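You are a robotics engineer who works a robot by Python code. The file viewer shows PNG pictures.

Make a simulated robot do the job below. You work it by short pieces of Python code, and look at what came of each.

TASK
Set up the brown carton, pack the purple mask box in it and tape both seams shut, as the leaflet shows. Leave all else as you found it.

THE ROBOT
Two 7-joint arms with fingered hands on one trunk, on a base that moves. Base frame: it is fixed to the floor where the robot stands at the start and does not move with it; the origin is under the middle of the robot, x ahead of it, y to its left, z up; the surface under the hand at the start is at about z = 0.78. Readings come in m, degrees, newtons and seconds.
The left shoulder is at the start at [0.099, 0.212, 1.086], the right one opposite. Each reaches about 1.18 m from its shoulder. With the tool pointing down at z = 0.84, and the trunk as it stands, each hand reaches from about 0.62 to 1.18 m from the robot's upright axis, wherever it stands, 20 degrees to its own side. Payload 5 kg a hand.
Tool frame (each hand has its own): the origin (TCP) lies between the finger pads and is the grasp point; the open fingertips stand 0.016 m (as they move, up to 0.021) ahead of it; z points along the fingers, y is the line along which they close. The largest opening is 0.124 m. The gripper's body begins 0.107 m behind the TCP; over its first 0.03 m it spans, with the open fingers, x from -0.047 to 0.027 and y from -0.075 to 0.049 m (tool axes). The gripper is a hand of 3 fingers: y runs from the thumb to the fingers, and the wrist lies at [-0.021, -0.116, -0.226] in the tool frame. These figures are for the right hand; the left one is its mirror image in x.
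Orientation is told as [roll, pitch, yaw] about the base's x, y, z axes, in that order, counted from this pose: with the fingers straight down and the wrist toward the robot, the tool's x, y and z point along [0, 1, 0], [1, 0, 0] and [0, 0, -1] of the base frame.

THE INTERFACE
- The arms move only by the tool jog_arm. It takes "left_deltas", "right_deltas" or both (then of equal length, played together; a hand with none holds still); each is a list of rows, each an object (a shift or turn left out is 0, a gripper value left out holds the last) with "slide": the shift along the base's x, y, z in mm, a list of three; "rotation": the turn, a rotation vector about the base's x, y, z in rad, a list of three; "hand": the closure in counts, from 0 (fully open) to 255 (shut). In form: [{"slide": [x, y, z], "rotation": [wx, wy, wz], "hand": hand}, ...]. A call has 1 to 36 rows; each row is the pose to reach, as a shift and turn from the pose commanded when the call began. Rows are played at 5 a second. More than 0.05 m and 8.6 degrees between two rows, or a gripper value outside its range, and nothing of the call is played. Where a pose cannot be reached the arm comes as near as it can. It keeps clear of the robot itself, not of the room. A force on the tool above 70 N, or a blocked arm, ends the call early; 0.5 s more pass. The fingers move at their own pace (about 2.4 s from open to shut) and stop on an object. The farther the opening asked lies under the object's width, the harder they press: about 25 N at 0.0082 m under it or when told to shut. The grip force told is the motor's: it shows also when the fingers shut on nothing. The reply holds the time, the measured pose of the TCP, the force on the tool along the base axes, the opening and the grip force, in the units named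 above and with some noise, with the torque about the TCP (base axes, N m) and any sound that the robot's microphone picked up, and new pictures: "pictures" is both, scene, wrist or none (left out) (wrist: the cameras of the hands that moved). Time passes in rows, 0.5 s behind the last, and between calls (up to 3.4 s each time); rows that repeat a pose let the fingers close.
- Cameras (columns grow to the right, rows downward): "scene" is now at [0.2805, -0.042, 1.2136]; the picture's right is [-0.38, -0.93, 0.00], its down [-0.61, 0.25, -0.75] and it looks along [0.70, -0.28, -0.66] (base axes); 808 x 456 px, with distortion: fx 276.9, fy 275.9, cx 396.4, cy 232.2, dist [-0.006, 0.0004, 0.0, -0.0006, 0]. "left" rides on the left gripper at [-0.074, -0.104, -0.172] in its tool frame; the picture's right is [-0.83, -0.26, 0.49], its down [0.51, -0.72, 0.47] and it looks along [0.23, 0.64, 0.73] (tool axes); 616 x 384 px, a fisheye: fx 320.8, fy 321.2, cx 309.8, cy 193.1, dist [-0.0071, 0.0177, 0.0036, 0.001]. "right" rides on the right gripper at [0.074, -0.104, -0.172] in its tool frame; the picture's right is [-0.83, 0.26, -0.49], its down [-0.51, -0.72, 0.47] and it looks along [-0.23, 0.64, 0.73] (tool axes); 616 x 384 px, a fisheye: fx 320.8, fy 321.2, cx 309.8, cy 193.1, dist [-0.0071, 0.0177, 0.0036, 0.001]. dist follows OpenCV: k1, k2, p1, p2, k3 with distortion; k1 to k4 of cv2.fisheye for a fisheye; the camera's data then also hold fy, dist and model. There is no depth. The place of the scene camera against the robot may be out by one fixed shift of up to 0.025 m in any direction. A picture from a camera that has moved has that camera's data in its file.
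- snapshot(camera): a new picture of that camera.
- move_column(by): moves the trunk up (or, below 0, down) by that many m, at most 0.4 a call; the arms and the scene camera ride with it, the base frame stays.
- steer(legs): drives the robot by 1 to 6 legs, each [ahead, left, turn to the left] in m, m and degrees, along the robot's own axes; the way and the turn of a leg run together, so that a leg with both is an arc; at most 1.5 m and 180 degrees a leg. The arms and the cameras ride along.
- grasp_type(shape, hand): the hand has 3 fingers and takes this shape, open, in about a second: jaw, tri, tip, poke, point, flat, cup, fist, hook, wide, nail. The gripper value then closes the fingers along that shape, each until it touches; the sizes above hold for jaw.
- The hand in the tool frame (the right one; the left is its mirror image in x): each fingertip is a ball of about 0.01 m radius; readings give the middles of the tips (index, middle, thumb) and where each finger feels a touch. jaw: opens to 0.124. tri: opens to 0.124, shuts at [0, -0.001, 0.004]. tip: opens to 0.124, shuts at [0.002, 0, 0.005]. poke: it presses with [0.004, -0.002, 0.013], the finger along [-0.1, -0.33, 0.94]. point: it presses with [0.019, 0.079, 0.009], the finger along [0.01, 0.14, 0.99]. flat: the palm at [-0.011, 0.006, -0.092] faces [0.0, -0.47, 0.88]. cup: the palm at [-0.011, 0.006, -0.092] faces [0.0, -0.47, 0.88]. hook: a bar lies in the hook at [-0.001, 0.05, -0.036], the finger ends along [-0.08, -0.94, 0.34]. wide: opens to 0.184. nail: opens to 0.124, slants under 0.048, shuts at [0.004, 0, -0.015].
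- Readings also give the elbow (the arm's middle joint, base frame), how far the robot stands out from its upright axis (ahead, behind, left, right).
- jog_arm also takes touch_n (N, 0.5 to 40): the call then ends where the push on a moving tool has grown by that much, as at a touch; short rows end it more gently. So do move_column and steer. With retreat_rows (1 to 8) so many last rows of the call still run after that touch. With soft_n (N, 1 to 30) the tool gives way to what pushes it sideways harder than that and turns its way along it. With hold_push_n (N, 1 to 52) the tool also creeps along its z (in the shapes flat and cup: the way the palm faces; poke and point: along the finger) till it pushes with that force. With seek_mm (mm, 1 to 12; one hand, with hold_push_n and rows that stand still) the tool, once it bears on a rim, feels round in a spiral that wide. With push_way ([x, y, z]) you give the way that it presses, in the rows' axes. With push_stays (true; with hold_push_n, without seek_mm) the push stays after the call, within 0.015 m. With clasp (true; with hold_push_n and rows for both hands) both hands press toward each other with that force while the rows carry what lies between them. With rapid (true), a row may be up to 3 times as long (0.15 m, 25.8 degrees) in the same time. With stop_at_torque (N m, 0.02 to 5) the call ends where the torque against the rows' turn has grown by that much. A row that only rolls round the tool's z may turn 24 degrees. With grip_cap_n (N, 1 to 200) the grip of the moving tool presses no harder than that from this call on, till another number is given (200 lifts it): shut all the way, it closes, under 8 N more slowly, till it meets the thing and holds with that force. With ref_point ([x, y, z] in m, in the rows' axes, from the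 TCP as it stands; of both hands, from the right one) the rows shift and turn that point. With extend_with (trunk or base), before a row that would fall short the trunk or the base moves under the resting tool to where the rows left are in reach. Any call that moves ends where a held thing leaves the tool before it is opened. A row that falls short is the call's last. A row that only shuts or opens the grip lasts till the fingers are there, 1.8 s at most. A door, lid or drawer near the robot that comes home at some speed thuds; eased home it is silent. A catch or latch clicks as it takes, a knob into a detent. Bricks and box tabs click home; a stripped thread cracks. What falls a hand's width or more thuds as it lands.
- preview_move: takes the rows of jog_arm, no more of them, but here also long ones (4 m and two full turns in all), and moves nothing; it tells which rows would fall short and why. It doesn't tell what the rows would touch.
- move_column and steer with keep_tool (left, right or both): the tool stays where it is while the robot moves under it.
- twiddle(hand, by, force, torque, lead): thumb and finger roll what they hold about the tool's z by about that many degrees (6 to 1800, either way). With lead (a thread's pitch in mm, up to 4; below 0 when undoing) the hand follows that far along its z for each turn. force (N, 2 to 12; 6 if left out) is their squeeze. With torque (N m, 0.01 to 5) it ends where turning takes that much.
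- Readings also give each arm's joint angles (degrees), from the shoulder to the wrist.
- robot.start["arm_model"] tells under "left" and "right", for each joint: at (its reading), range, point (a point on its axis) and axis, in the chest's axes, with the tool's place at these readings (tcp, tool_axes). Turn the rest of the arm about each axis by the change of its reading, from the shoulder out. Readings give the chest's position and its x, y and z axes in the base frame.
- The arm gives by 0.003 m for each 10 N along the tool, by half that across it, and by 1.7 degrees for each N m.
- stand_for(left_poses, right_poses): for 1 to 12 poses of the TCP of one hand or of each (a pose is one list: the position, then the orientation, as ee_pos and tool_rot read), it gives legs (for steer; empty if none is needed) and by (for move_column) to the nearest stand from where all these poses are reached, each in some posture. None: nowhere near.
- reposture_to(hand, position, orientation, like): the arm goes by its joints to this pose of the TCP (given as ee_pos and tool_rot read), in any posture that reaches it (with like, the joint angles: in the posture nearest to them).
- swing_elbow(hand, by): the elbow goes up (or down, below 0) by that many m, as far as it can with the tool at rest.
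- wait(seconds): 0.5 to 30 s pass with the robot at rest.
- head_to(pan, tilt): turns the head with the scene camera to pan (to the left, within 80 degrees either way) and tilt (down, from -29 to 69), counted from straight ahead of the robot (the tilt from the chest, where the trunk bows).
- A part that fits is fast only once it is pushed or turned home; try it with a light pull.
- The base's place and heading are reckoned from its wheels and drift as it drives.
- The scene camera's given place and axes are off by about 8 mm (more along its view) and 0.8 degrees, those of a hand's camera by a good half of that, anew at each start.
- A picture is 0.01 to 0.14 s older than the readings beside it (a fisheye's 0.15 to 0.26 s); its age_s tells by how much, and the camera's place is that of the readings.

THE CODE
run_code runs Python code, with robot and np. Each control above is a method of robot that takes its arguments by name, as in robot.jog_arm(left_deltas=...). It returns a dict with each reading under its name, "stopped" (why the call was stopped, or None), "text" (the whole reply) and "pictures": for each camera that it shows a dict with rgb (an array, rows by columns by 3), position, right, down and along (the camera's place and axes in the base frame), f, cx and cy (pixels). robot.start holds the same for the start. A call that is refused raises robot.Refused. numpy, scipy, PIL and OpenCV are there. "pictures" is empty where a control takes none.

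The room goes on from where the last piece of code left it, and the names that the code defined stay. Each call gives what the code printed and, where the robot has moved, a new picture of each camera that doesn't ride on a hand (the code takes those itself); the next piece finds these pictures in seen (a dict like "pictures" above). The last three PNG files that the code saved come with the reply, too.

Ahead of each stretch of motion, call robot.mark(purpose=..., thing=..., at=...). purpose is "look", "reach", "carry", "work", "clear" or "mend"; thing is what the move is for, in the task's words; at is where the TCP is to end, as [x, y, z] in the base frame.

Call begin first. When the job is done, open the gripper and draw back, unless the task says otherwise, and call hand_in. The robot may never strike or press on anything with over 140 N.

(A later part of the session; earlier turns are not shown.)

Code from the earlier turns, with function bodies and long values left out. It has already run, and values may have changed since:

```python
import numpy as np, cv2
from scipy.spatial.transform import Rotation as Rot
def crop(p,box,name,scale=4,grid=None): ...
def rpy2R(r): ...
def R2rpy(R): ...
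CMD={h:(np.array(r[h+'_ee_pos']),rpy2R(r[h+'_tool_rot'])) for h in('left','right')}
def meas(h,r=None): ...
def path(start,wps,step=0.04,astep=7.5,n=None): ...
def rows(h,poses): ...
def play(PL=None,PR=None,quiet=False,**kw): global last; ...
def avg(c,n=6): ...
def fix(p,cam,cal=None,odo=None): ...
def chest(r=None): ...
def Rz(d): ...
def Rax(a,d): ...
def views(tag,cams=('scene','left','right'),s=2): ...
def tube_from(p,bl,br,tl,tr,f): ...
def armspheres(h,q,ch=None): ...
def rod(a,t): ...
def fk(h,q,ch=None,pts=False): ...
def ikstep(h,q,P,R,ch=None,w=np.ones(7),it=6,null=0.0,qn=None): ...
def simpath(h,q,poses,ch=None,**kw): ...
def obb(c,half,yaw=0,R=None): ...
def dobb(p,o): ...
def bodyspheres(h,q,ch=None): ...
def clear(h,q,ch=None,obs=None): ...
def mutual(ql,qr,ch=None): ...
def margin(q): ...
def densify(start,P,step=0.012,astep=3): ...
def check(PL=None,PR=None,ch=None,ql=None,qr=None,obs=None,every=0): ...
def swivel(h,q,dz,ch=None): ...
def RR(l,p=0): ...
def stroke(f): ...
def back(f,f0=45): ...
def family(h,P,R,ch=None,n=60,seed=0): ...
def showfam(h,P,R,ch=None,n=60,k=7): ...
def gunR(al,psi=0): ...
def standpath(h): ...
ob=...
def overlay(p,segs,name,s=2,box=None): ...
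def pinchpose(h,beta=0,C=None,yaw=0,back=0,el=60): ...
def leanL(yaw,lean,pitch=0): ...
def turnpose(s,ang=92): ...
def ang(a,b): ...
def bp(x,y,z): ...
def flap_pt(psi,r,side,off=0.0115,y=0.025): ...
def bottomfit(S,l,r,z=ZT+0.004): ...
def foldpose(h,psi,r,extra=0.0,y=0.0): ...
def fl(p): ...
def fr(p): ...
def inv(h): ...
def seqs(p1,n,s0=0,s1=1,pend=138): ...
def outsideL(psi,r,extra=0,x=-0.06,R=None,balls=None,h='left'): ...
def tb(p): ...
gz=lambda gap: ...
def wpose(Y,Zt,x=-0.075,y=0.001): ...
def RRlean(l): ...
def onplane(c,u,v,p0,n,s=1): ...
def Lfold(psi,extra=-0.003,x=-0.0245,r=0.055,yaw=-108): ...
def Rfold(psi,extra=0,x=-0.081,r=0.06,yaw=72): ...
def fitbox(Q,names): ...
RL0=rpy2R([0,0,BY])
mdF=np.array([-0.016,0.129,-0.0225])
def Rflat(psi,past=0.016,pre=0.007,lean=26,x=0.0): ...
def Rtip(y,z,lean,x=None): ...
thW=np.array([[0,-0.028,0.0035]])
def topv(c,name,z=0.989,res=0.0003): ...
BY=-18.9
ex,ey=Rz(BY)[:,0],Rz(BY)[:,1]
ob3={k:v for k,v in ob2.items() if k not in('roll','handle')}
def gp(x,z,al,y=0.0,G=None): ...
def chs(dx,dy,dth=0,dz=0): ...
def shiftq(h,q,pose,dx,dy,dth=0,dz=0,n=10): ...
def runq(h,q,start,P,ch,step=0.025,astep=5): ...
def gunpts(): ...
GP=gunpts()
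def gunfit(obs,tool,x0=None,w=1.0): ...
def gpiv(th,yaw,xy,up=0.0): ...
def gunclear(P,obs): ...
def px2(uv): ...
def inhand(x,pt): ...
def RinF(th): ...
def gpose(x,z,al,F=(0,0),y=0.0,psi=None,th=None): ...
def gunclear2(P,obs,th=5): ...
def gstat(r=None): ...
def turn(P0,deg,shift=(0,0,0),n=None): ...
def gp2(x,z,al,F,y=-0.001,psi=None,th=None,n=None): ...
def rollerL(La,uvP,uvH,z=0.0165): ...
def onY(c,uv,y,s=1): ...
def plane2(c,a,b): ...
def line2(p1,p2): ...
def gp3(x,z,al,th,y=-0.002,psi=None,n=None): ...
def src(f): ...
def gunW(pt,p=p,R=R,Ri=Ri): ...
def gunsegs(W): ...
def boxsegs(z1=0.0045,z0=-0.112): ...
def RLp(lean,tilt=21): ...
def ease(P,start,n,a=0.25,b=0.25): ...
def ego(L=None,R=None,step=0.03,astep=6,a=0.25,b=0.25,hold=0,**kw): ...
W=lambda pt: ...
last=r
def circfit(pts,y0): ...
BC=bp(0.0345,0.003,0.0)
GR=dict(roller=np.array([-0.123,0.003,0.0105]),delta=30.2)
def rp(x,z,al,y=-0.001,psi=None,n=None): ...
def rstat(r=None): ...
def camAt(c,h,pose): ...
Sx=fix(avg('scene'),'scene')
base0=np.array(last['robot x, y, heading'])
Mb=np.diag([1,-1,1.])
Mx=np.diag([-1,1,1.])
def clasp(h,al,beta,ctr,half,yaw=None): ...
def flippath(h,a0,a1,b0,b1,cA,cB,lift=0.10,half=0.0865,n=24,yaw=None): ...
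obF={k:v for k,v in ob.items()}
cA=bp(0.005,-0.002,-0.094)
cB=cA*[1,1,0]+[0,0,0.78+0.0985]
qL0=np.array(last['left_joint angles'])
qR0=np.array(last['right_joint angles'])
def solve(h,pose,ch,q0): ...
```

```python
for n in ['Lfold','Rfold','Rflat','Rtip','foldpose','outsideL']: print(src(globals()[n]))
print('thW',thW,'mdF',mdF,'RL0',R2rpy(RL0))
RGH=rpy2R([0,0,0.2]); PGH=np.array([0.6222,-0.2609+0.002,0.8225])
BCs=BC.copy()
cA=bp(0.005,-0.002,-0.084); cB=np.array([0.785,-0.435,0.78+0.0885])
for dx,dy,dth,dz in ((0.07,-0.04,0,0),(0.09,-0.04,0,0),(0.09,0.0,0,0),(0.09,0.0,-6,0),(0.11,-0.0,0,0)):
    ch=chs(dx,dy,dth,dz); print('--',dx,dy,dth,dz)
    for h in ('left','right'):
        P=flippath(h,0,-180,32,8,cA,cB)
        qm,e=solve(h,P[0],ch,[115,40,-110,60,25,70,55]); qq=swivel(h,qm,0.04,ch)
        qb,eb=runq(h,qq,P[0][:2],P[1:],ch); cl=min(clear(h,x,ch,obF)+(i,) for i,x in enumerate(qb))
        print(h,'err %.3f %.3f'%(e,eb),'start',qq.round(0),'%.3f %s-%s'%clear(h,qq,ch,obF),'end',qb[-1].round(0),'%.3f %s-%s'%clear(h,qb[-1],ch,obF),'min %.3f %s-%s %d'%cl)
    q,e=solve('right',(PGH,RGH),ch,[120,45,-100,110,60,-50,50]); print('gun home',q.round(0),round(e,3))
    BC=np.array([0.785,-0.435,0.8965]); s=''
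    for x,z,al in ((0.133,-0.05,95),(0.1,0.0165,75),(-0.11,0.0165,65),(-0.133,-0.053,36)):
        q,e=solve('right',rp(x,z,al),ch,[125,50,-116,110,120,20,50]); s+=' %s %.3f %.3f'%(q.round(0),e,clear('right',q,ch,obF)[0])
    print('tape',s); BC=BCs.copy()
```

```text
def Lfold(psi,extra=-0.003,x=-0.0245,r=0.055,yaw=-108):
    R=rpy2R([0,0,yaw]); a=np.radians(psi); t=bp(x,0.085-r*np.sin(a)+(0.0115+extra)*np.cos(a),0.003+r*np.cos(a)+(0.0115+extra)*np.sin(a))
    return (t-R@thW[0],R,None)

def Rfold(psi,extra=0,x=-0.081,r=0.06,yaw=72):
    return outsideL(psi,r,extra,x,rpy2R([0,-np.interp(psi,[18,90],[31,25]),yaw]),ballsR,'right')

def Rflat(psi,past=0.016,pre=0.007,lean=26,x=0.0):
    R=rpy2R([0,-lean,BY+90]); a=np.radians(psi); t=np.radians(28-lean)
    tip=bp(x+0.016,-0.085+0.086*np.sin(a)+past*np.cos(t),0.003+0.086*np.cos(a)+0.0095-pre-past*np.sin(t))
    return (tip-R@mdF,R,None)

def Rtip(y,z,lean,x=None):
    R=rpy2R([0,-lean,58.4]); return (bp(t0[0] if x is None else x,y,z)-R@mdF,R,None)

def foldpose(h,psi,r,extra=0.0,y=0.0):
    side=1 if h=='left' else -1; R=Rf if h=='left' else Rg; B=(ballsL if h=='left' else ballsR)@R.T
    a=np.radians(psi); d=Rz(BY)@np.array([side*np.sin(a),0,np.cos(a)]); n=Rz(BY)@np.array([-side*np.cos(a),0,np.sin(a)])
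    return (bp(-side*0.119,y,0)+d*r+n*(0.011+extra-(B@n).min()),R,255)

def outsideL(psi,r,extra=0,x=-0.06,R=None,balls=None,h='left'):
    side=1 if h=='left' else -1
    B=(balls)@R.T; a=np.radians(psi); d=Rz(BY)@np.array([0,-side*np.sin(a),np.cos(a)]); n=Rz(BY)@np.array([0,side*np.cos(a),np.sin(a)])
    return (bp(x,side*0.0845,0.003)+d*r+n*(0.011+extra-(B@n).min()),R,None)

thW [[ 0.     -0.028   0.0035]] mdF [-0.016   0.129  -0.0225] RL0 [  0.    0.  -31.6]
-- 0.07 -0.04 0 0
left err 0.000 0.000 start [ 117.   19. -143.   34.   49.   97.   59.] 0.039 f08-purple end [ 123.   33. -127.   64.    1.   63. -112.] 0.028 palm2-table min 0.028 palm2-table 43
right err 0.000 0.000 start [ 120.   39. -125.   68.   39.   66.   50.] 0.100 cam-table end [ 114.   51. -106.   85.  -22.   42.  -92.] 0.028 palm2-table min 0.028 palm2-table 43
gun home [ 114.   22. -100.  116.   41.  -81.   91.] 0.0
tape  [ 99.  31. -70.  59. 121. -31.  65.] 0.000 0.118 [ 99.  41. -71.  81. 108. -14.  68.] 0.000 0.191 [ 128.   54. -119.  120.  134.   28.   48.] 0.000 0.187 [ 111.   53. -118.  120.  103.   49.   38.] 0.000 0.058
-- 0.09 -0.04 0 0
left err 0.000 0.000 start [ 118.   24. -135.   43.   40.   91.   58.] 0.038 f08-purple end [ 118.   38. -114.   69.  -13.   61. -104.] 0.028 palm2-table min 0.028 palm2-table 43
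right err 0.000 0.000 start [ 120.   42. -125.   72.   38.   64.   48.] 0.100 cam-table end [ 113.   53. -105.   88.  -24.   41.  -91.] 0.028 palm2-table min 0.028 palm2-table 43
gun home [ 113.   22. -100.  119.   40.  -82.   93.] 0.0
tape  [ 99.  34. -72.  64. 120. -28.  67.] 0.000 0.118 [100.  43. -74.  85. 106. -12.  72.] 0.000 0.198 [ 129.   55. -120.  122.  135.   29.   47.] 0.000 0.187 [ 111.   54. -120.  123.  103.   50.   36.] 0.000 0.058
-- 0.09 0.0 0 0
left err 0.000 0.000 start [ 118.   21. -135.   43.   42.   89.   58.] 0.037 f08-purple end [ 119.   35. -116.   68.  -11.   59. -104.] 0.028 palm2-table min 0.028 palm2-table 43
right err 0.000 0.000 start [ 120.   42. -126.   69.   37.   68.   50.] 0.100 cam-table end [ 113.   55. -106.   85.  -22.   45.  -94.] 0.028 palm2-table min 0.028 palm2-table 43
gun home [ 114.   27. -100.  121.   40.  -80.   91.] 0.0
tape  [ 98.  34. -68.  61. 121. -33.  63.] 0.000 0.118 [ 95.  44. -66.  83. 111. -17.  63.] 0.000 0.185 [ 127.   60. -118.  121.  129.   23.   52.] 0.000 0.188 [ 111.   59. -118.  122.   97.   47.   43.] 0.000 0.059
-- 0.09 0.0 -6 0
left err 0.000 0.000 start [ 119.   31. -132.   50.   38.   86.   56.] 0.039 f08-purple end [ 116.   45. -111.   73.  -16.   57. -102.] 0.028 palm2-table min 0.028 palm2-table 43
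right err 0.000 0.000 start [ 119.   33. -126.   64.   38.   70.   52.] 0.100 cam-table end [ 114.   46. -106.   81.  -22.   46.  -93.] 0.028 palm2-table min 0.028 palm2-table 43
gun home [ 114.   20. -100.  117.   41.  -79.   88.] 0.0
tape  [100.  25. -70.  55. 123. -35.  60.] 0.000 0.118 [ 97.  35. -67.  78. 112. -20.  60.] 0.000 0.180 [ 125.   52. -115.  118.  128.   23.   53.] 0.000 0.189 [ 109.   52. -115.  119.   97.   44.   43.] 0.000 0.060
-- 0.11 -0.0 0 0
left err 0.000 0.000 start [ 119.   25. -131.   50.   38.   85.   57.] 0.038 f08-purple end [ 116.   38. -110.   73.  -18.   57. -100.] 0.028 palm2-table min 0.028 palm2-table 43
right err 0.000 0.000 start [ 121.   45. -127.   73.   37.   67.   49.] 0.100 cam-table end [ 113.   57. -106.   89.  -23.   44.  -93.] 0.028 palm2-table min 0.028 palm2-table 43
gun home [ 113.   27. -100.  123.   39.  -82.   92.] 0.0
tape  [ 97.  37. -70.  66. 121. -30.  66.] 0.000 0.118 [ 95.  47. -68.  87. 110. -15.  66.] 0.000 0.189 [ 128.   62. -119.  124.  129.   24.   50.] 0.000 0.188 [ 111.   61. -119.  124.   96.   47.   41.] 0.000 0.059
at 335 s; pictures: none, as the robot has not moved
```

```python
def gunT(): return (GP-[-0.0891,0.0316,-0.020])@Rax([0,0,1],-GR['delta']).T+[-0.003,-0.002,-0.0135]
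def gclear(P,obs):
    G=gunT(); return min((min(dobb(p[0]+p[1]@g,o) for g in G),k,i) for i,p in enumerate(P) for k,o in obs.items())
def jpath(h,q0,q1,ch,n,g=None): return [fk(h,q0+(q1-q0)*k/n,ch)+(g,) for k in range(1,n+1)]
ob3['carton']=obb(bp(0.008,-0.002,-0.1),(0.123,0.088,0.105),BY)
ch0=chest(); LEG=(0.0886,-0.0195,-5); ch1=chs(*LEG)
def undrive(P):   # the pose now that rides along to P after the drive
    b=np.array([base0[0],base0[1],0]); R=Rz(LEG[2]); return (b+R.T@(P[0]-b-[LEG[0],LEG[1],0]),R.T@P[1])+tuple(P[2:])
preL=clasp('left',0,32,cA+[0,0,0.11],0.0865+0.045); preR=clasp('right',0,32,cA+[0,0,0.11],0.0865+0.045)
qt,e=solve('left',preL,ch1,[119,31,-120,55,30,80,56]); print(qt.round(0),e,fk('left',qt,ch1,True)[2][3].round(2))
pl,Rl=CMD['left']; up=(pl+[0,0,0.035]+ey*0.02,Rl,108)
q1=runq('left',qL0,meas('left'),[up],ch0)[0][-1]
PJ=jpath('left',q1,qt,ch0,20,255); tgt=undrive(preL)
off0=up[0]-fk('left',q1,ch0)[0]; PJ=[(p+off0*(1-k/19)+(tgt[0]-PJ[-1][0])*k/19,R,g) for k,(p,R,g) in enumerate(PJ)]
print([tb(p[0]).round(3) for p in PJ[::3]])
PL=path(CMD['left'],[up],0.015)+PJ; PL=ease(PL,CMD['left'],28,0.15,0.2)
WR=[rp(-0.19,-0.035,56,psi=BY-2),(PGH+[0,-0.02,0.12],Rz(-6)@Rax([1,0,0],25)@RGH,255),(PGH+[0,0,0.035],RGH,255),(PGH+[0,0,0.006],RGH,255)]
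PR=ease(path(CMD['right'],WR,0.02,5),CMD['right'],28,0.15,0.25)
o=check(PL,PR,obs=ob3); print('gun',gclear(PR[3:],{'carton':ob3['carton']}),gclear(PR,{'table':ob3['table']}))
print(max(np.degrees(Rot.from_matrix(b[1]@a[1].T).magnitude()) for a,b in zip(PR,PR[1:])),max(np.degrees(Rot.from_matrix(b[1]@a[1].T).magnitude()) for a,b in zip(PL,PL[1:])))
print(robot.preview_move(left_deltas=rows('left',PL),right_deltas=rows('right',PR))['text'])
```

```text
[ 124.   38. -123.   53.   29.   86.   67.] 3.134843364762916e-16 [0.58 0.09 1.18]
[array([0.015, 0.095, 0.055]), array([0.069, 0.127, 0.072]), array([0.091, 0.15 , 0.091]), array([0.083, 0.161, 0.101]), array([0.048, 0.166, 0.095]), array([-0.011,  0.174,  0.07 ]), array([-0.086,  0.198,  0.033])]
left n 28 err 0.0000@10 clear -0.002 wr1-leaf@27 margin (25, 6) @ 26 qend [ 87.  31. -30.  53. 137. -90. -80.] elbow [0.42 0.13 0.97]
right n 28 err 0.1979@23 clear 0.028 palm2-carton@20 margin (0, 3) @ 11 qend [ 148.   11. -147.  102.  164.   10.   -6.] elbow [ 0.36 -0.6   1.37]
mutual 0.168 palm2 palm2
gun (np.float64(0.04029347581181686), 'carton', 0) (np.float64(0.009499999999999967), 'table', 27)
5.2352501543985 5.4961115803312035
right hand would fall short: row 14, 15, 16, 17, 18, 19, 20, 21, 22, 23, 24, 25, 26, 27, 28 (row 14: joint 3, 5 at its end (1 is at the shoulder); short by 0.013 m and 6.0 degrees; another posture of the arm reaches the last pose; with extend_with the robot looks for a place from which the rows are in reach)
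left fingertips at the last pose, as now bent (base frame): [[0.755, -0.218, 1.054], [0.778, -0.223, 1.055], [0.777, -0.159, 0.955]]
right fingertips at the last pose, as now bent (base frame): [[0.682, -0.251, 0.822], [0.684, -0.274, 0.822], [0.56, -0.261, 0.824]]
at 335 s; pictures: scene
```

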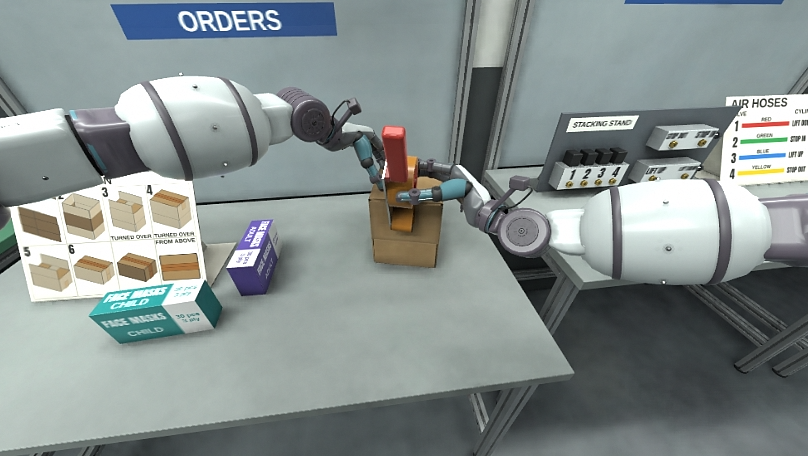

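```python
def jrows(h,start,q0,q1,end,ch,n,g):
    PJ=jpath(h,q0,q1,ch,n,g); a=fk(h,q0,ch); o0=start[0]-a[0]; r0=Rot.from_matrix(start[1]@a[1].T).as_rotvec()
    o1=end[0]-PJ[-1][0]; r1=Rot.from_matrix(end[1]@PJ[-1][1].T).as_rotvec()
    return [(p+o0*(1-s)+o1*s,Rot.from_rotvec(r0*(1-s)+r1*s).as_matrix()@R,g) for (p,R,g),s in zip(PJ,np.arange(1,n+1)/n)]
back=rp(-0.19,-0.03,58,psi=BY-2); qb=runq('right',qR0,meas('right'),[back],ch0)[0][-1]
hi=(PGH+[0,0,0.07],RGH,255)
for el in (0,0.05,-0.05):
    qh,e=solve('right',hi,ch0,[118,35,-100,108,50,-75,80]); qh=swivel('right',qh,el,ch0) if el else qh
    PR=path(CMD['right'],[back],0.02)+jrows('right',back,qb,qh,hi,ch0,18,255)+path(hi[:2],[(PGH+[0,0,0.006],RGH,255)],0.02)
    PR=ease(PR,CMD['right'],30,0.15,0.25)
    print(el,qb.round(0),qh.round(0)); o=check(None,PR,obs=ob3); print('gun',gclear(PR[3:],{'carton':ob3['carton']}),gclear(PR[:-3],{'table':ob3['table']}))
    print(robot.preview_move(right_deltas=rows('right',PR))['text'])
print([tb(p[0]).round(3) for p in PR[::3]])
```

```text
0 [ 131.   53. -119.  120.  136.   31.   43.] [120.  25. -97. 110.  50. -76.  82.]
right n 30 err 0.0000@16 clear 0.040 palm2-carton@0 margin (2, 3) @ 16 qend [ 150.    3. -142.  108.   54.  -40.  116.] elbow [ 0.37 -0.53  1.39]
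mutual 0.122 f15 cam
gun (np.float64(0.03464752786372782), 'carton', 0) (np.float64(0.014429867412430034), 'table', 16)
every row is in reach
right fingertips at the last pose, as now bent (base frame): [[0.682, -0.251, 0.822], [0.684, -0.274, 0.822], [0.56, -0.261, 0.824]]
0.05 [ 131.   53. -119.  120.  136.   31.   43.] [ 127.   23. -105.  110.   53.  -70.   86.]
right n 30 err 0.0000@6 clear 0.040 palm2-carton@0 margin (2, 3) @ 16 qend [ 151.    3. -142.  108.   54.  -39.  117.] elbow [ 0.37 -0.53  1.39]
mutual 0.122 f15 cam
gun (np.float64(0.03464752786372782), 'carton', 0) (np.float64(0.01574079969400545), 'table', 16)
every row is in reach
right fingertips at the last pose, as now bent (base frame): [[0.682, -0.251, 0.822], [0.684, -0.274, 0.822], [0.56, -0.261, 0.824]]
-0.05 [ 131.   53. -119.  120.  136.   31.   43.] [113.  25. -89. 110.  47. -81.  77.]
right n 30 err 0.0000@16 clear 0.040 palm2-carton@0 margin (6, 3) @ 16 qend [ 148.    6. -139.  108.   54.  -43.  113.] elbow [ 0.37 -0.55  1.38]
mutual 0.122 f15 cam
gun (np.float64(0.03464752786372782), 'carton', 0) (np.float64(0.013931485389433021), 'table', 16)
every row is in reach
right fingertips at the last pose, as now bent (base frame): [[0.682, -0.251, 0.822], [0.684, -0.274, 0.822], [0.56, -0.261, 0.824]]
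[array([-0.142, -0.011,  0.071]), array([-0.172, -0.011,  0.086]), array([-0.243,  0.044,  0.076]), array([-0.314,  0.093,  0.026]), array([-0.349,  0.109, -0.034]), array([-0.341,  0.109, -0.084]), array([-0.3  ,  0.103, -0.107]), array([-0.244,  0.096, -0.096]), array([-0.236,  0.094, -0.127]), array([-0.236,  0.094, -0.151])]
at 335 s; pictures: scene
```

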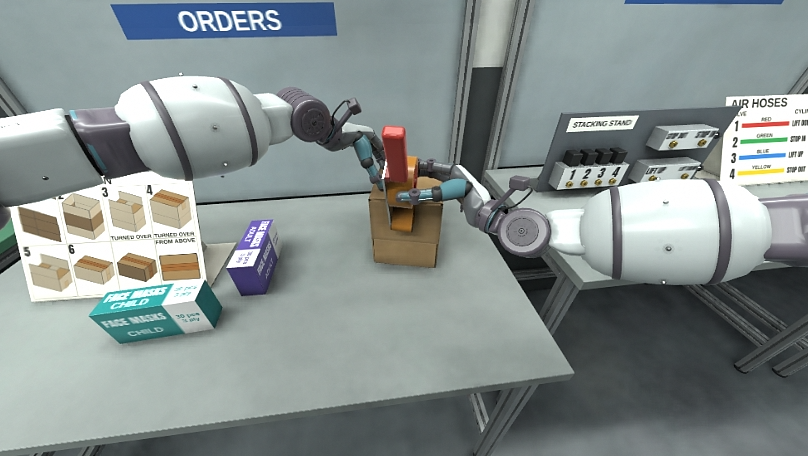

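```python
def spline(wps,n,g=None):
    """smooth curve through poses (Catmull-Rom like), evenly paced"""
    from scipy.interpolate import CubicSpline
    from scipy.spatial.transform import RotationSpline
    d=[0]+[max(np.linalg.norm(b[0]-a[0])/0.04,np.degrees(Rot.from_matrix(b[1]@a[1].T).magnitude())/7.5) for a,b in zip(wps,wps[1:])]; t=np.cumsum(d)
    cs=CubicSpline(t,np.array([w[0] for w in wps]),bc_type='natural'); rs=RotationSpline(t,Rot.from_matrix([w[1] for w in wps]))
    o=[]
    for s in np.linspace(0,t[-1],n+1)[1:]:
        i=min(len(wps)-1,int(np.searchsorted(t,s-1e-9))); o.append((cs(s),rs(s).as_matrix(),wps[i][2] if len(wps[i])>2 else g))
    return o
best=[]
for y1 in (15,25,35):
  for r1 in (15,30):
    for y2 in (10,25):
        R1=Rz(y1)@Rax(ex,-r1)@gunR(88,BY); R2_=Rz(y2)@Rax([1,0,0],22)@RGH
        wp=[CMD['right']+(255,),back,(np.array([0.60,-0.34,1.05]),R1,255),(np.array([0.605,-0.275,0.95]),R2_,255),(PGH+[0,0,0.045],RGH,255),(PGH+[0,0,0.006],RGH,255)]
        P=spline(wp,28); qs,e=runq('right',qR0,meas('right'),P,ch0)
        print(y1,r1,y2,round(e,3),qs[-1].round(0),min(margin(q) for q in qs))
```

```text
15 15 10 0.0 [ 139.   14. -128.  108.   53.  -53.  103.] (19, 3)
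15 15 25 0.0 [ 128.   21. -114.  108.   49.  -64.   93.] (22, 4)
15 30 10 0.214 [ 151.    8. -147.  101.  164.    5.   -2.] (0, 3)
15 30 25 0.0 [ 148.    6. -138.  108.   54.  -43.  112.] (2, 3)
25 15 10 0.0 [114.  24. -98. 108.  44. -74.  82.] (22, 4)
25 15 25 0.0 [112.  24. -95. 108.  43. -76.  81.] (22, 4)
25 30 10 0.0 [ 144.   10. -134.  108.   54.  -48.  108.] (6, 3)
25 30 25 0.0 [ 147.    7. -137.  108.   54.  -45.  111.] (7, 3)
35 15 10 0.0 [ 153.   -1. -146.  108.   54.  -35.  122.] (1, 3)
35 15 25 0.0 [107.  25. -90. 108.  40. -79.  77.] (22, 4)
35 30 10 0.0 [ 121.   23. -105.  108.   46.  -69.   87.] (21, 4)
35 30 25 0.0 [ 124.   22. -110.  108.   48.  -67.   90.] (21, 4)
at 335 s; pictures: none, as the robot has not moved
```

```python
R1=Rz(25)@Rax(ex,-15)@gunR(88,BY); R2_=Rz(16)@Rax([1,0,0],22)@RGH
wp=[CMD['right']+(255,),back,(np.array([0.60,-0.34,1.05]),R1,255),(np.array([0.605,-0.275,0.95]),R2_,255),(PGH+[0,0,0.045],RGH,255),(PGH+[0,0,0.006],RGH,255)]
PR=ease(spline(wp,40),CMD['right'],30,0.15,0.25)
o=check(None,PR,obs=ob3); print('gun',gclear(PR[3:],{'carton':ob3['carton']}),gclear(PR[:-4],{'table':ob3['table']}))
print(robot.preview_move(right_deltas=rows('right',PR))['text'].split('\n')[0])
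print([tb(p[0]).round(3) for p in PR[::3]])
# left: where is the wrist axis against the forearm
def fa(h,q,ch=None):
    P,Rt,J,A=fk(h,q,ch,True); f=J[5]-J[3]; return (f/np.linalg.norm(f)).round(2),(Rt@(np.array([0.09 if h=='right' else -0.09,0.62,0.78]))).round(2),J[5].round(2)
print(fa('left',qL0),fa('left',qt,ch0))
res=[]
for y1 in (-18,-35,-50):
  for l1 in (45,65,85):
    for p1 in (-5,-25,-45):
        R1=Rz(y1)@Rax([0,1,0],p1)@Rax([1,0,0],-l1)@rpy2R([0,0,0])
        wp=[CMD['left']+(108,),up,(bp(0.0,0.17,0.11),R1,255),tgt]
        P=spline(wp,28); qs,e=runq('left',qL0,meas('left'),P,ch0)
        if qs[-1][5]>0: print(y1,l1,p1,round(e,3),qs[-1].round(0),min(margin(q) for q in qs),'%.3f %s %s'%min(clear('left',q,ch0,ob3) for q in qs))
```

```text
right n 30 err 0.0000@8 clear 0.041 palm2-carton@0 margin (22, 4) @ 4 qend [113.  24. -97. 108.  43. -75.  81.] elbow [ 0.35 -0.69  1.11]
mutual 0.104 cam palm2
gun (np.float64(0.044418381262909395), 'carton', 14) (np.float64(0.04187035887680735), 'table', 25)
every row is in reach
[array([-0.144, -0.011,  0.072]), array([-0.188, -0.012,  0.094]), array([-0.224, -0.004,  0.094]), array([-0.231,  0.011,  0.064]), array([-0.237,  0.029,  0.033]), array([-0.244,  0.049,  0.005]), array([-0.247,  0.068, -0.025]), array([-0.242,  0.085, -0.06 ]), array([-0.236,  0.094, -0.108]), array([-0.236,  0.094, -0.147])]
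(array([ 0.63, -0.78, -0.06]), array([ 0.5 , -0.64, -0.59]), array([ 0.74, -0.19,  1.18])) (array([ 0.9 , -0.25, -0.36]), array([-0.33, -0.94,  0.11]), array([0.86, 0.05, 1.03]))
at 335 s; pictures: scene
```

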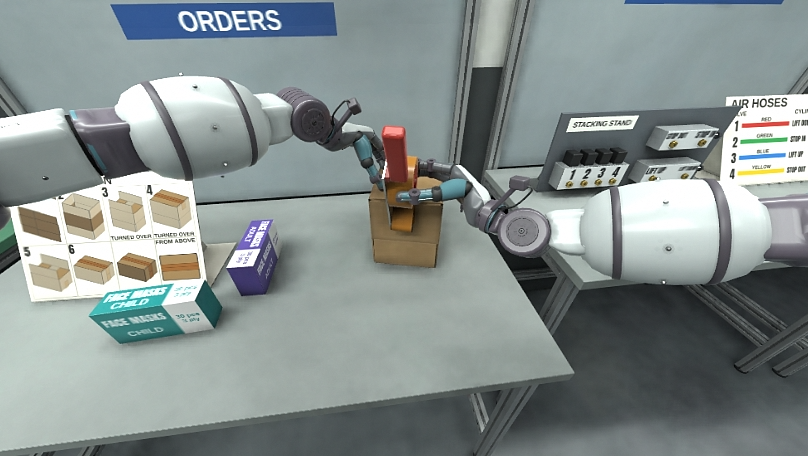

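```python
for y1 in (-5,10,25):
  for l1 in (60,80,95):
    for p1 in (-10,-35):
        R1=Rz(y1)@Rax([0,1,0],p1)@Rax([1,0,0],-l1)@rpy2R([0,0,0])
        wp=[CMD['left']+(108,),up,(bp(0.05,0.12,0.13),R1,255),tgt]
        P=spline(wp,28); qs,e=runq('left',qL0,meas('left'),P,ch0)
        if qs[-1][5]>0: print(y1,l1,p1,round(e,3),qs[-1].round(0),min(margin(q) for q in qs),'%.3f %s %s'%min(clear('left',q,ch0,ob3) for q in qs))
print(tgt[0],R2rpy(tgt[1]),'%.3f %s %s'%clear('left',qt,ch0,ob3),'%.3f %s %s'%clear('left',qt,ch1,ob3))
```

```text
-5 60 -35 0.0 [ 125.   38. -124.   53.   29.   86.   67.] (23, 3) 0.001 wr2 leaf
10 60 -10 0.0 [102.  41. -72.  53.  -9.  83.  85.] (32, 6) -0.001 wr2 leaf
10 60 -35 0.0 [ 94.  37. -53.  53. -24.  85.  92.] (30, 6) -0.002 wr2 leaf
10 80 -10 0.0 [104.  41. -76.  53.  -6.  83.  84.] (32, 6) -0.001 wr2 leaf
10 80 -35 0.0 [105.  41. -79.  53.  -4.  83.  83.] (32, 6) -0.001 wr2 leaf
10 95 -10 0.0 [108.  41. -85.  53.   0.  83.  80.] (32, 6) -0.001 wr2 leaf
25 60 -10 0.0 [ 87.  30. -28.  53. -45.  91. 101.] (15, 7) -0.002 wr2 leaf
25 60 -35 0.0 [ 84.  25. -15.  53. -56.  96. 105.] (2, 7) -0.013 f21 teal
25 80 -10 0.0 [ 86.  29. -26.  53. -46.  91. 102.] (22, 7) -0.022 f21 teal
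25 80 -35 0.0 [ 87.  31. -30.  53. -42.  90. 100.] (25, 6) -0.017 f21 teal
25 95 -10 0.0 [ 88.  31. -32.  53. -41.  90. 100.] (25, 6) -0.040 f15 purple
25 95 -35 0.0 [ 93.  37. -49.  53. -27.  86.  94.] (29, 6) -0.029 f15 purple
[ 0.7751 -0.188   1.0047] [   0.   -58.  -103.9] 0.001 wr2 leaf 0.020 f18 leaf
at 335 s; pictures: none, as the robot has not moved
```

```python
def obsegs(o,col=(255,0,0)):
    c,hh,R=o; V_=[c+R@(hh*np.array([a,b,d])) for a in(-1,1) for b in(-1,1) for d in(-1,1)]
    return [(V_[i],V_[j],col) for i in range(8) for j in range(i+1,8) if bin(i^j).count('1')==1]
overlay(Sx,obsegs(ob3['leaf'])+obsegs(ob3['purple'],(0,255,0))+obsegs(ob3['teal'],(0,0,255)),'o1.png',s=4,box=(0,150,330,360))
tgt=undrive(clasp('left',0,32,cA+[0,0,0.26],0.0865+0.025))
for y1 in (-12,-5,5):
  for l1 in (60,75):
    for p1 in (-20,-35):
        R1=Rz(y1)@Rax([0,1,0],p1)@Rax([1,0,0],-l1)@rpy2R([0,0,0])
        wp=[CMD['left']+(108,),up,(bp(0.02,0.12,0.15),R1,255),tgt]
        P=spline(wp,28); qs,e=runq('left',qL0,meas('left'),P,ch0)
        if qs[-1][5]>0: print(y1,l1,p1,round(e,3),qs[-1].round(0),min(margin(q) for q in qs),'%.3f %s %s'%min(clear('left',q,ch0,ob3) for q in qs))
```

```text
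-5 60 -35 0.0 [ 130.   42. -109.   60.   19.   79.   81.] (36, 6) 0.077 wr1 leaf
5 60 -20 0.0 [115.  43. -79.  60.  -3.  77.  93.] (38, 6) 0.077 wr1 leaf
5 60 -35 0.0 [110.  42. -69.  60. -10.  78.  97.] (37, 6) 0.074 wr1 leaf
5 75 -20 0.0 [120.  44. -88.  60.   4.  77.  89.] (38, 6) 0.069 wr1 leaf
5 75 -35 0.0 [119.  44. -86.  60.   2.  77.  90.] (38, 6) 0.069 wr1 leaf
at 335 s; pictures: o1.png
```

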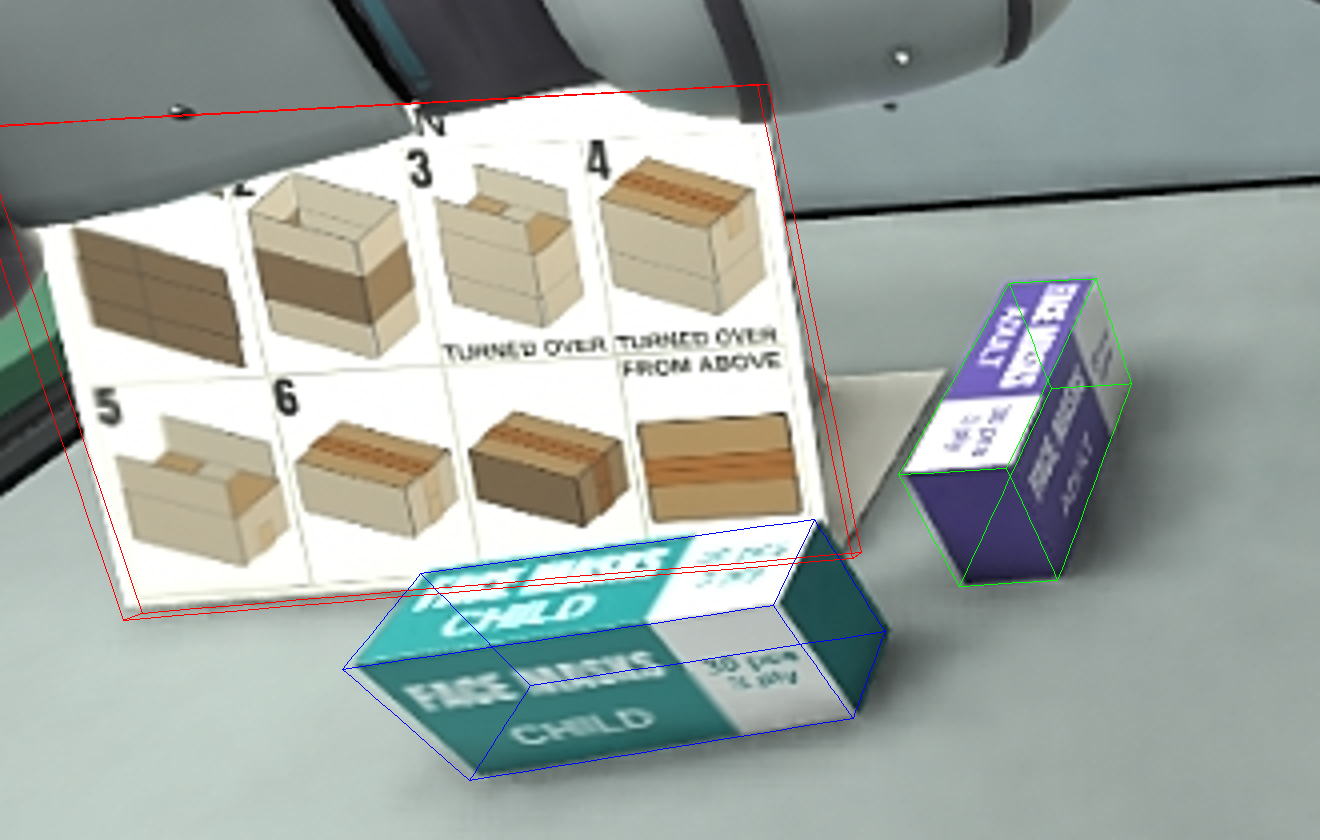

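```python
R1=Rz(3)@Rax([0,1,0],-28)@Rax([1,0,0],-70)@rpy2R([0,0,0])
PL=ease(spline([CMD['left']+(108,),up,(bp(0.02,0.12,0.15),R1,180),tgt],40),CMD['left'],28,0.15,0.25)
PL=[CMD['left']+(108,)]*2+PL
o=check(PL,PR,obs=ob3)
print(max(np.degrees(Rot.from_matrix(b[1]@a[1].T).magnitude()) for a,b in zip(PR,PR[1:])),max(np.degrees(Rot.from_matrix(b[1]@a[1].T).magnitude()) for a,b in zip(PL,PL[1:])))
robot.mark(purpose='carry',thing='tape gun back to its place',at=[float(x) for x in PGH])
r=play(PL,PR)
V=views('a')
```

```text
left n 30 err 0.0000@23 clear 0.071 wr1-leaf@23 margin (38, 6) @ 28 qend [121.  44. -90.  60.   5.  77.  88.] elbow [0.44 0.2  1.18]
right n 30 err 0.0000@8 clear 0.041 palm2-carton@0 margin (22, 4) @ 4 qend [113.  24. -97. 108.  43. -75.  81.] elbow [ 0.35 -0.69  1.11]
mutual 0.182 cam palm2
6.978152742891998 7.349840296210957
t 342.8 stopped: None
  left [0.7668, -0.2045, 1.1568] [0.3, -57.9, -104.2] F [0.3, -0.3, 0.2] T [-0.02, -0.02, 0.02] gap 0.0 gf 24.9 q [120.1, 44.3, -88.7, 60.9, 4.2, 77.1, 88.9] el [0.438, 0.2042, 1.1777]
  right [0.6257, -0.2599, 0.8289] [0.2, -0.2, 0.9] F [0.2, 0.4, -4.2] T [-0.02, -0.07, 0.0] gap 0.1098 gf 25.5 q [138.7, 14.7, -127.0, 107.7, 52.2, -52.8, 101.8] el [0.3719, -0.6262, 1.3038]
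  > right_touch: [[0.0087, 0.0521, -0.0148], [-0.0132, 0.0526, 0.0063], [0.0011, -0.0528, -0.0135]]
  > left joints allow a turn about the tool's z of: [50.0, -90.0]
  > right joints allow a turn about the tool's z of: [110.0, -40.0]
at 343 s; pictures: scene, s_a.png, l_a.png, r_a.png
```

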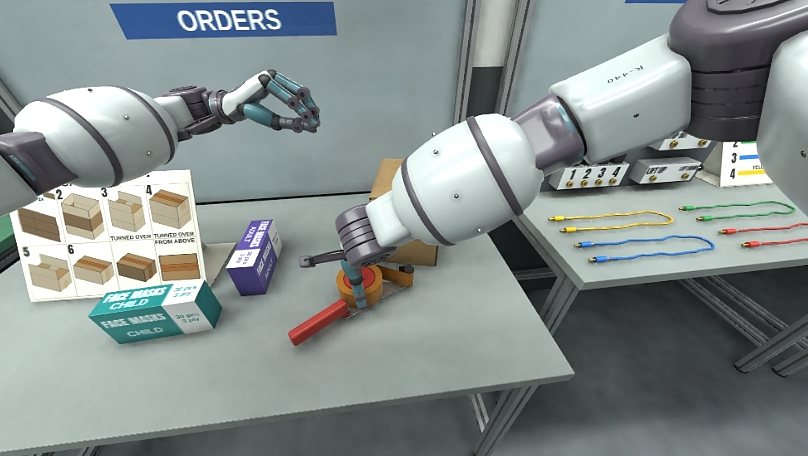

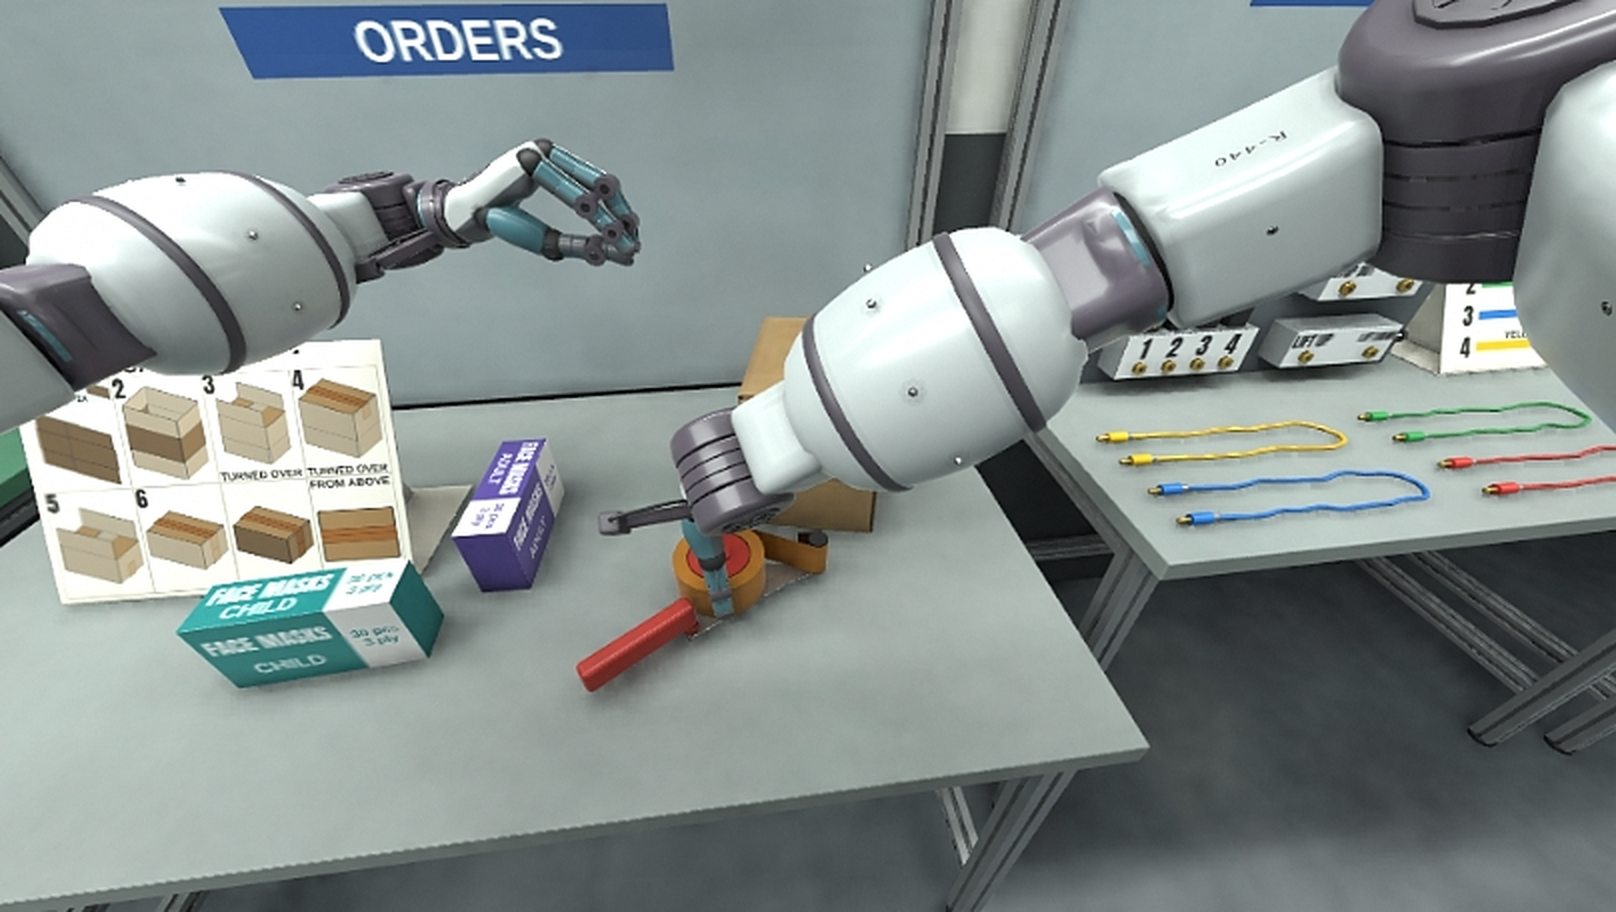

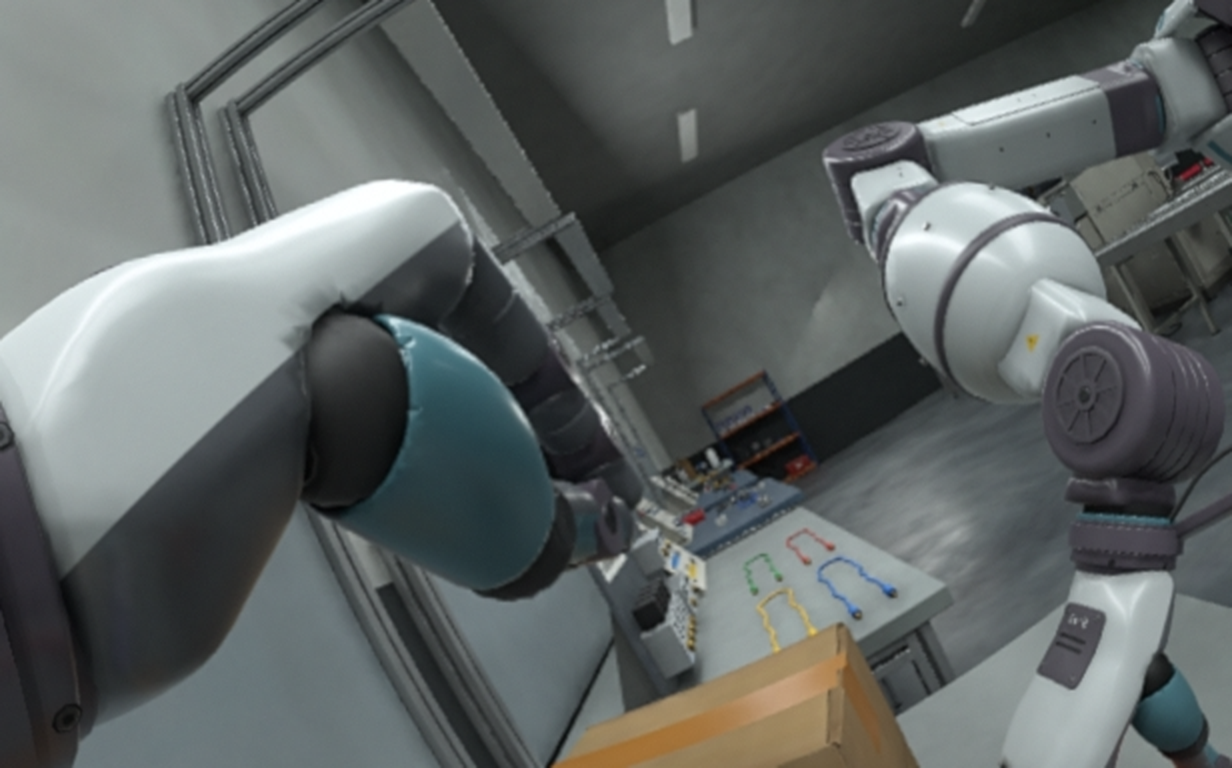

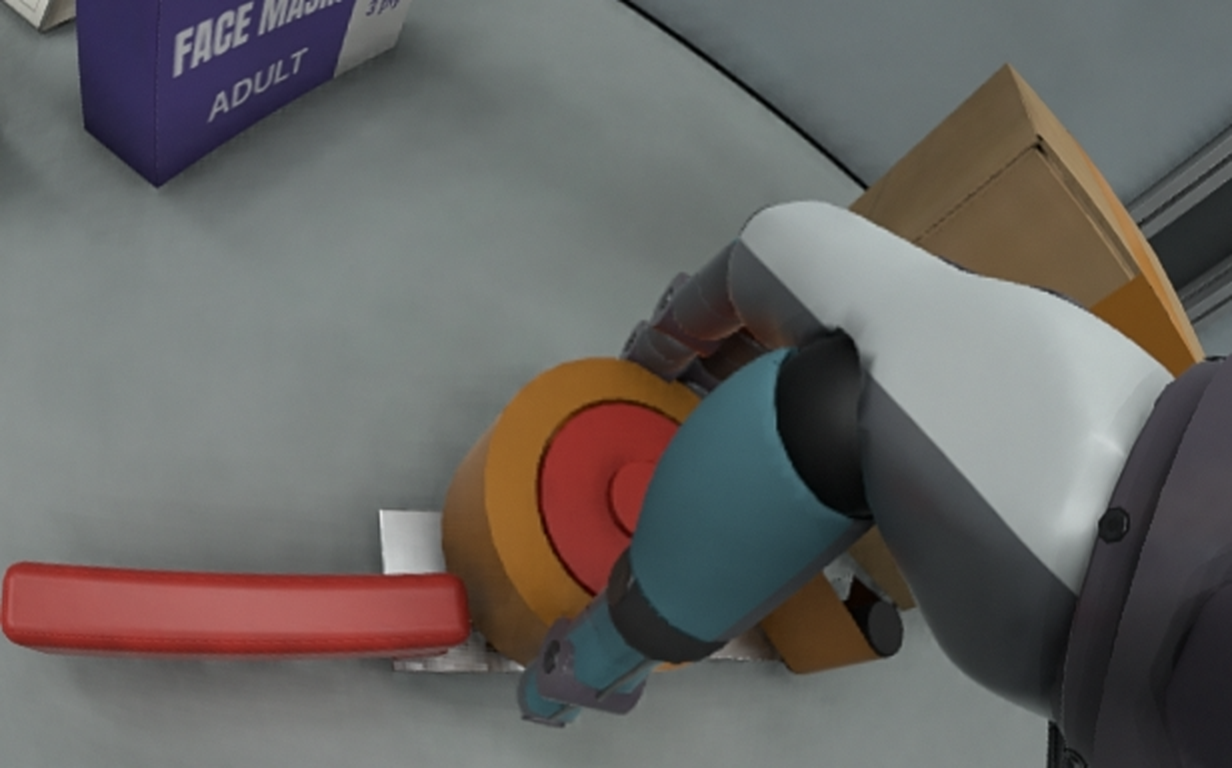

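```python
Lx=fix(avg('left'),'left'); crop(Lx,(270,300,480,384),'o1.png',6,grid=20)
robot.mark(purpose='carry',thing='tape gun back to its place',at=[float(x) for x in PGH])
p0=CMD['right'][0]-[0.002,0,0]
r=play(None,[(p0-[0,0,z],RGH,255) for z in (0.003,0.005,0.0065,0.008,0.0095,0.011,0.0125)],touch_n=4)
```

```text
t 344.6 stopped: stopped in row 6 (right hand): the force on the tool changed by as much as was asked; the commanded pose now lies on the row's line, as far along as the tool got
  right [0.6227, -0.2598, 0.8213] [0.0, 0.0, 1.0] F [-0.3, 0.4, -2.9] T [-0.06, 0.03, 0.0] gap 0.1096 gf 24.9 q [138.0, 14.6, -127.0, 107.6, 51.6, -53.3, 102.1] el [0.3792, -0.6223, 1.3]
  > right_touch: [[0.0091, 0.0512, -0.0151], [-0.0133, 0.0525, 0.0058], [0.0015, -0.0531, -0.0126]]
  > right joints allow a turn about the tool's z of: [110.0, -40.0]
  > stopped in row 6 (right hand): the force on the tool changed by as much as was asked; the commanded pose now lies on the row's line, as far along as the tool got
at 345 s; pictures: scene, o1.png
```

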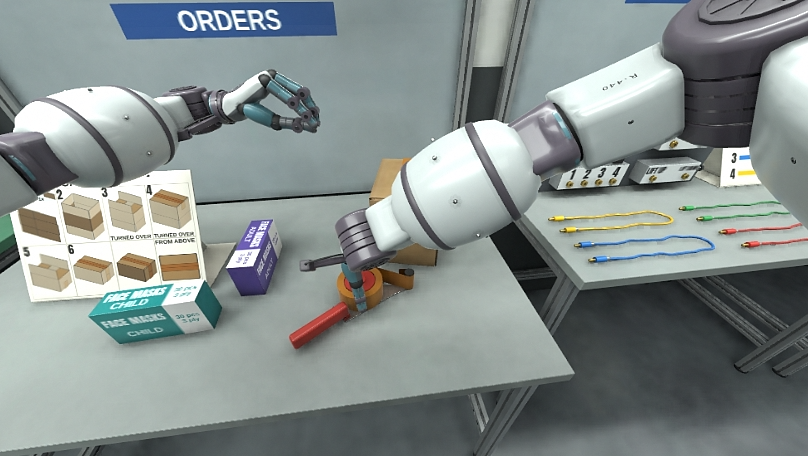

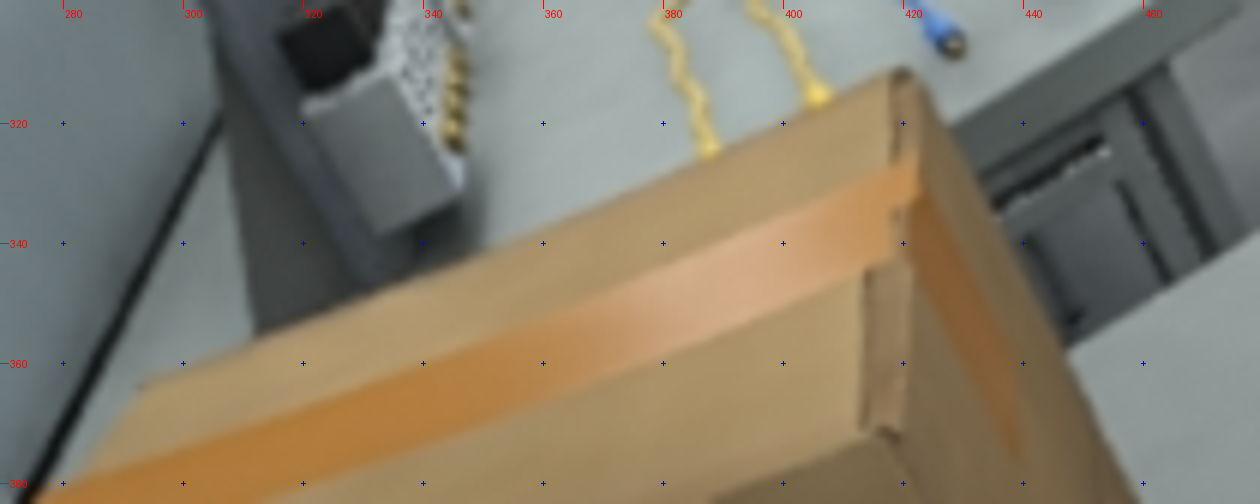

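```python
base0=np.array(last['robot x, y, heading']); c0,C0=chest(); ch0=chest(); ch1=chs(*LEG)
PGH=np.array(last['right_ee_pos']); RGH=meas('right')[1]
ob2=dict(ob); ob2['carton']=ob3['carton']
qR0=np.array(last['right_joint angles']); tgtR=undrive(clasp('right',0,32,cA+[0,0,0.17],0.0865+0.04)); print(tgtR[0],R2rpy(tgtR[1]))
upR=(PGH+[0,0,0.05],RGH,72)
for y1 in (45,60,75,90):
  for p1 in (-5,-20):
    for ro in (0,15):
        wp=[CMD['right']+(72,),upR,(np.array([0.635,-0.38,1.0]),rpy2R([ro,p1,y1]),200),tgtR]
        P=spline(wp,28); qs,e=runq('right',qR0,meas('right'),P,ch0)
        if qs[-1][5]>0: print(y1,p1,ro,round(e,3),qs[-1].round(0),min(margin(q) for q in qs),'%.3f %s %s'%min(clear('right',q,ch0,{'c':ob3['carton']}) for q in qs),round(min(dobb(p[0],ob3['carton']) for p in P),3))
```

```text
[ 0.7037 -0.4763  1.0647] [ -0.  -58.   76.1]
45 -20 0 0.0 [ 138.   39. -133.   75.   41.   67.   59.] (3, 3) 0.066 palm2 c 0.05
at 345 s; pictures: none, as the robot has not moved
```

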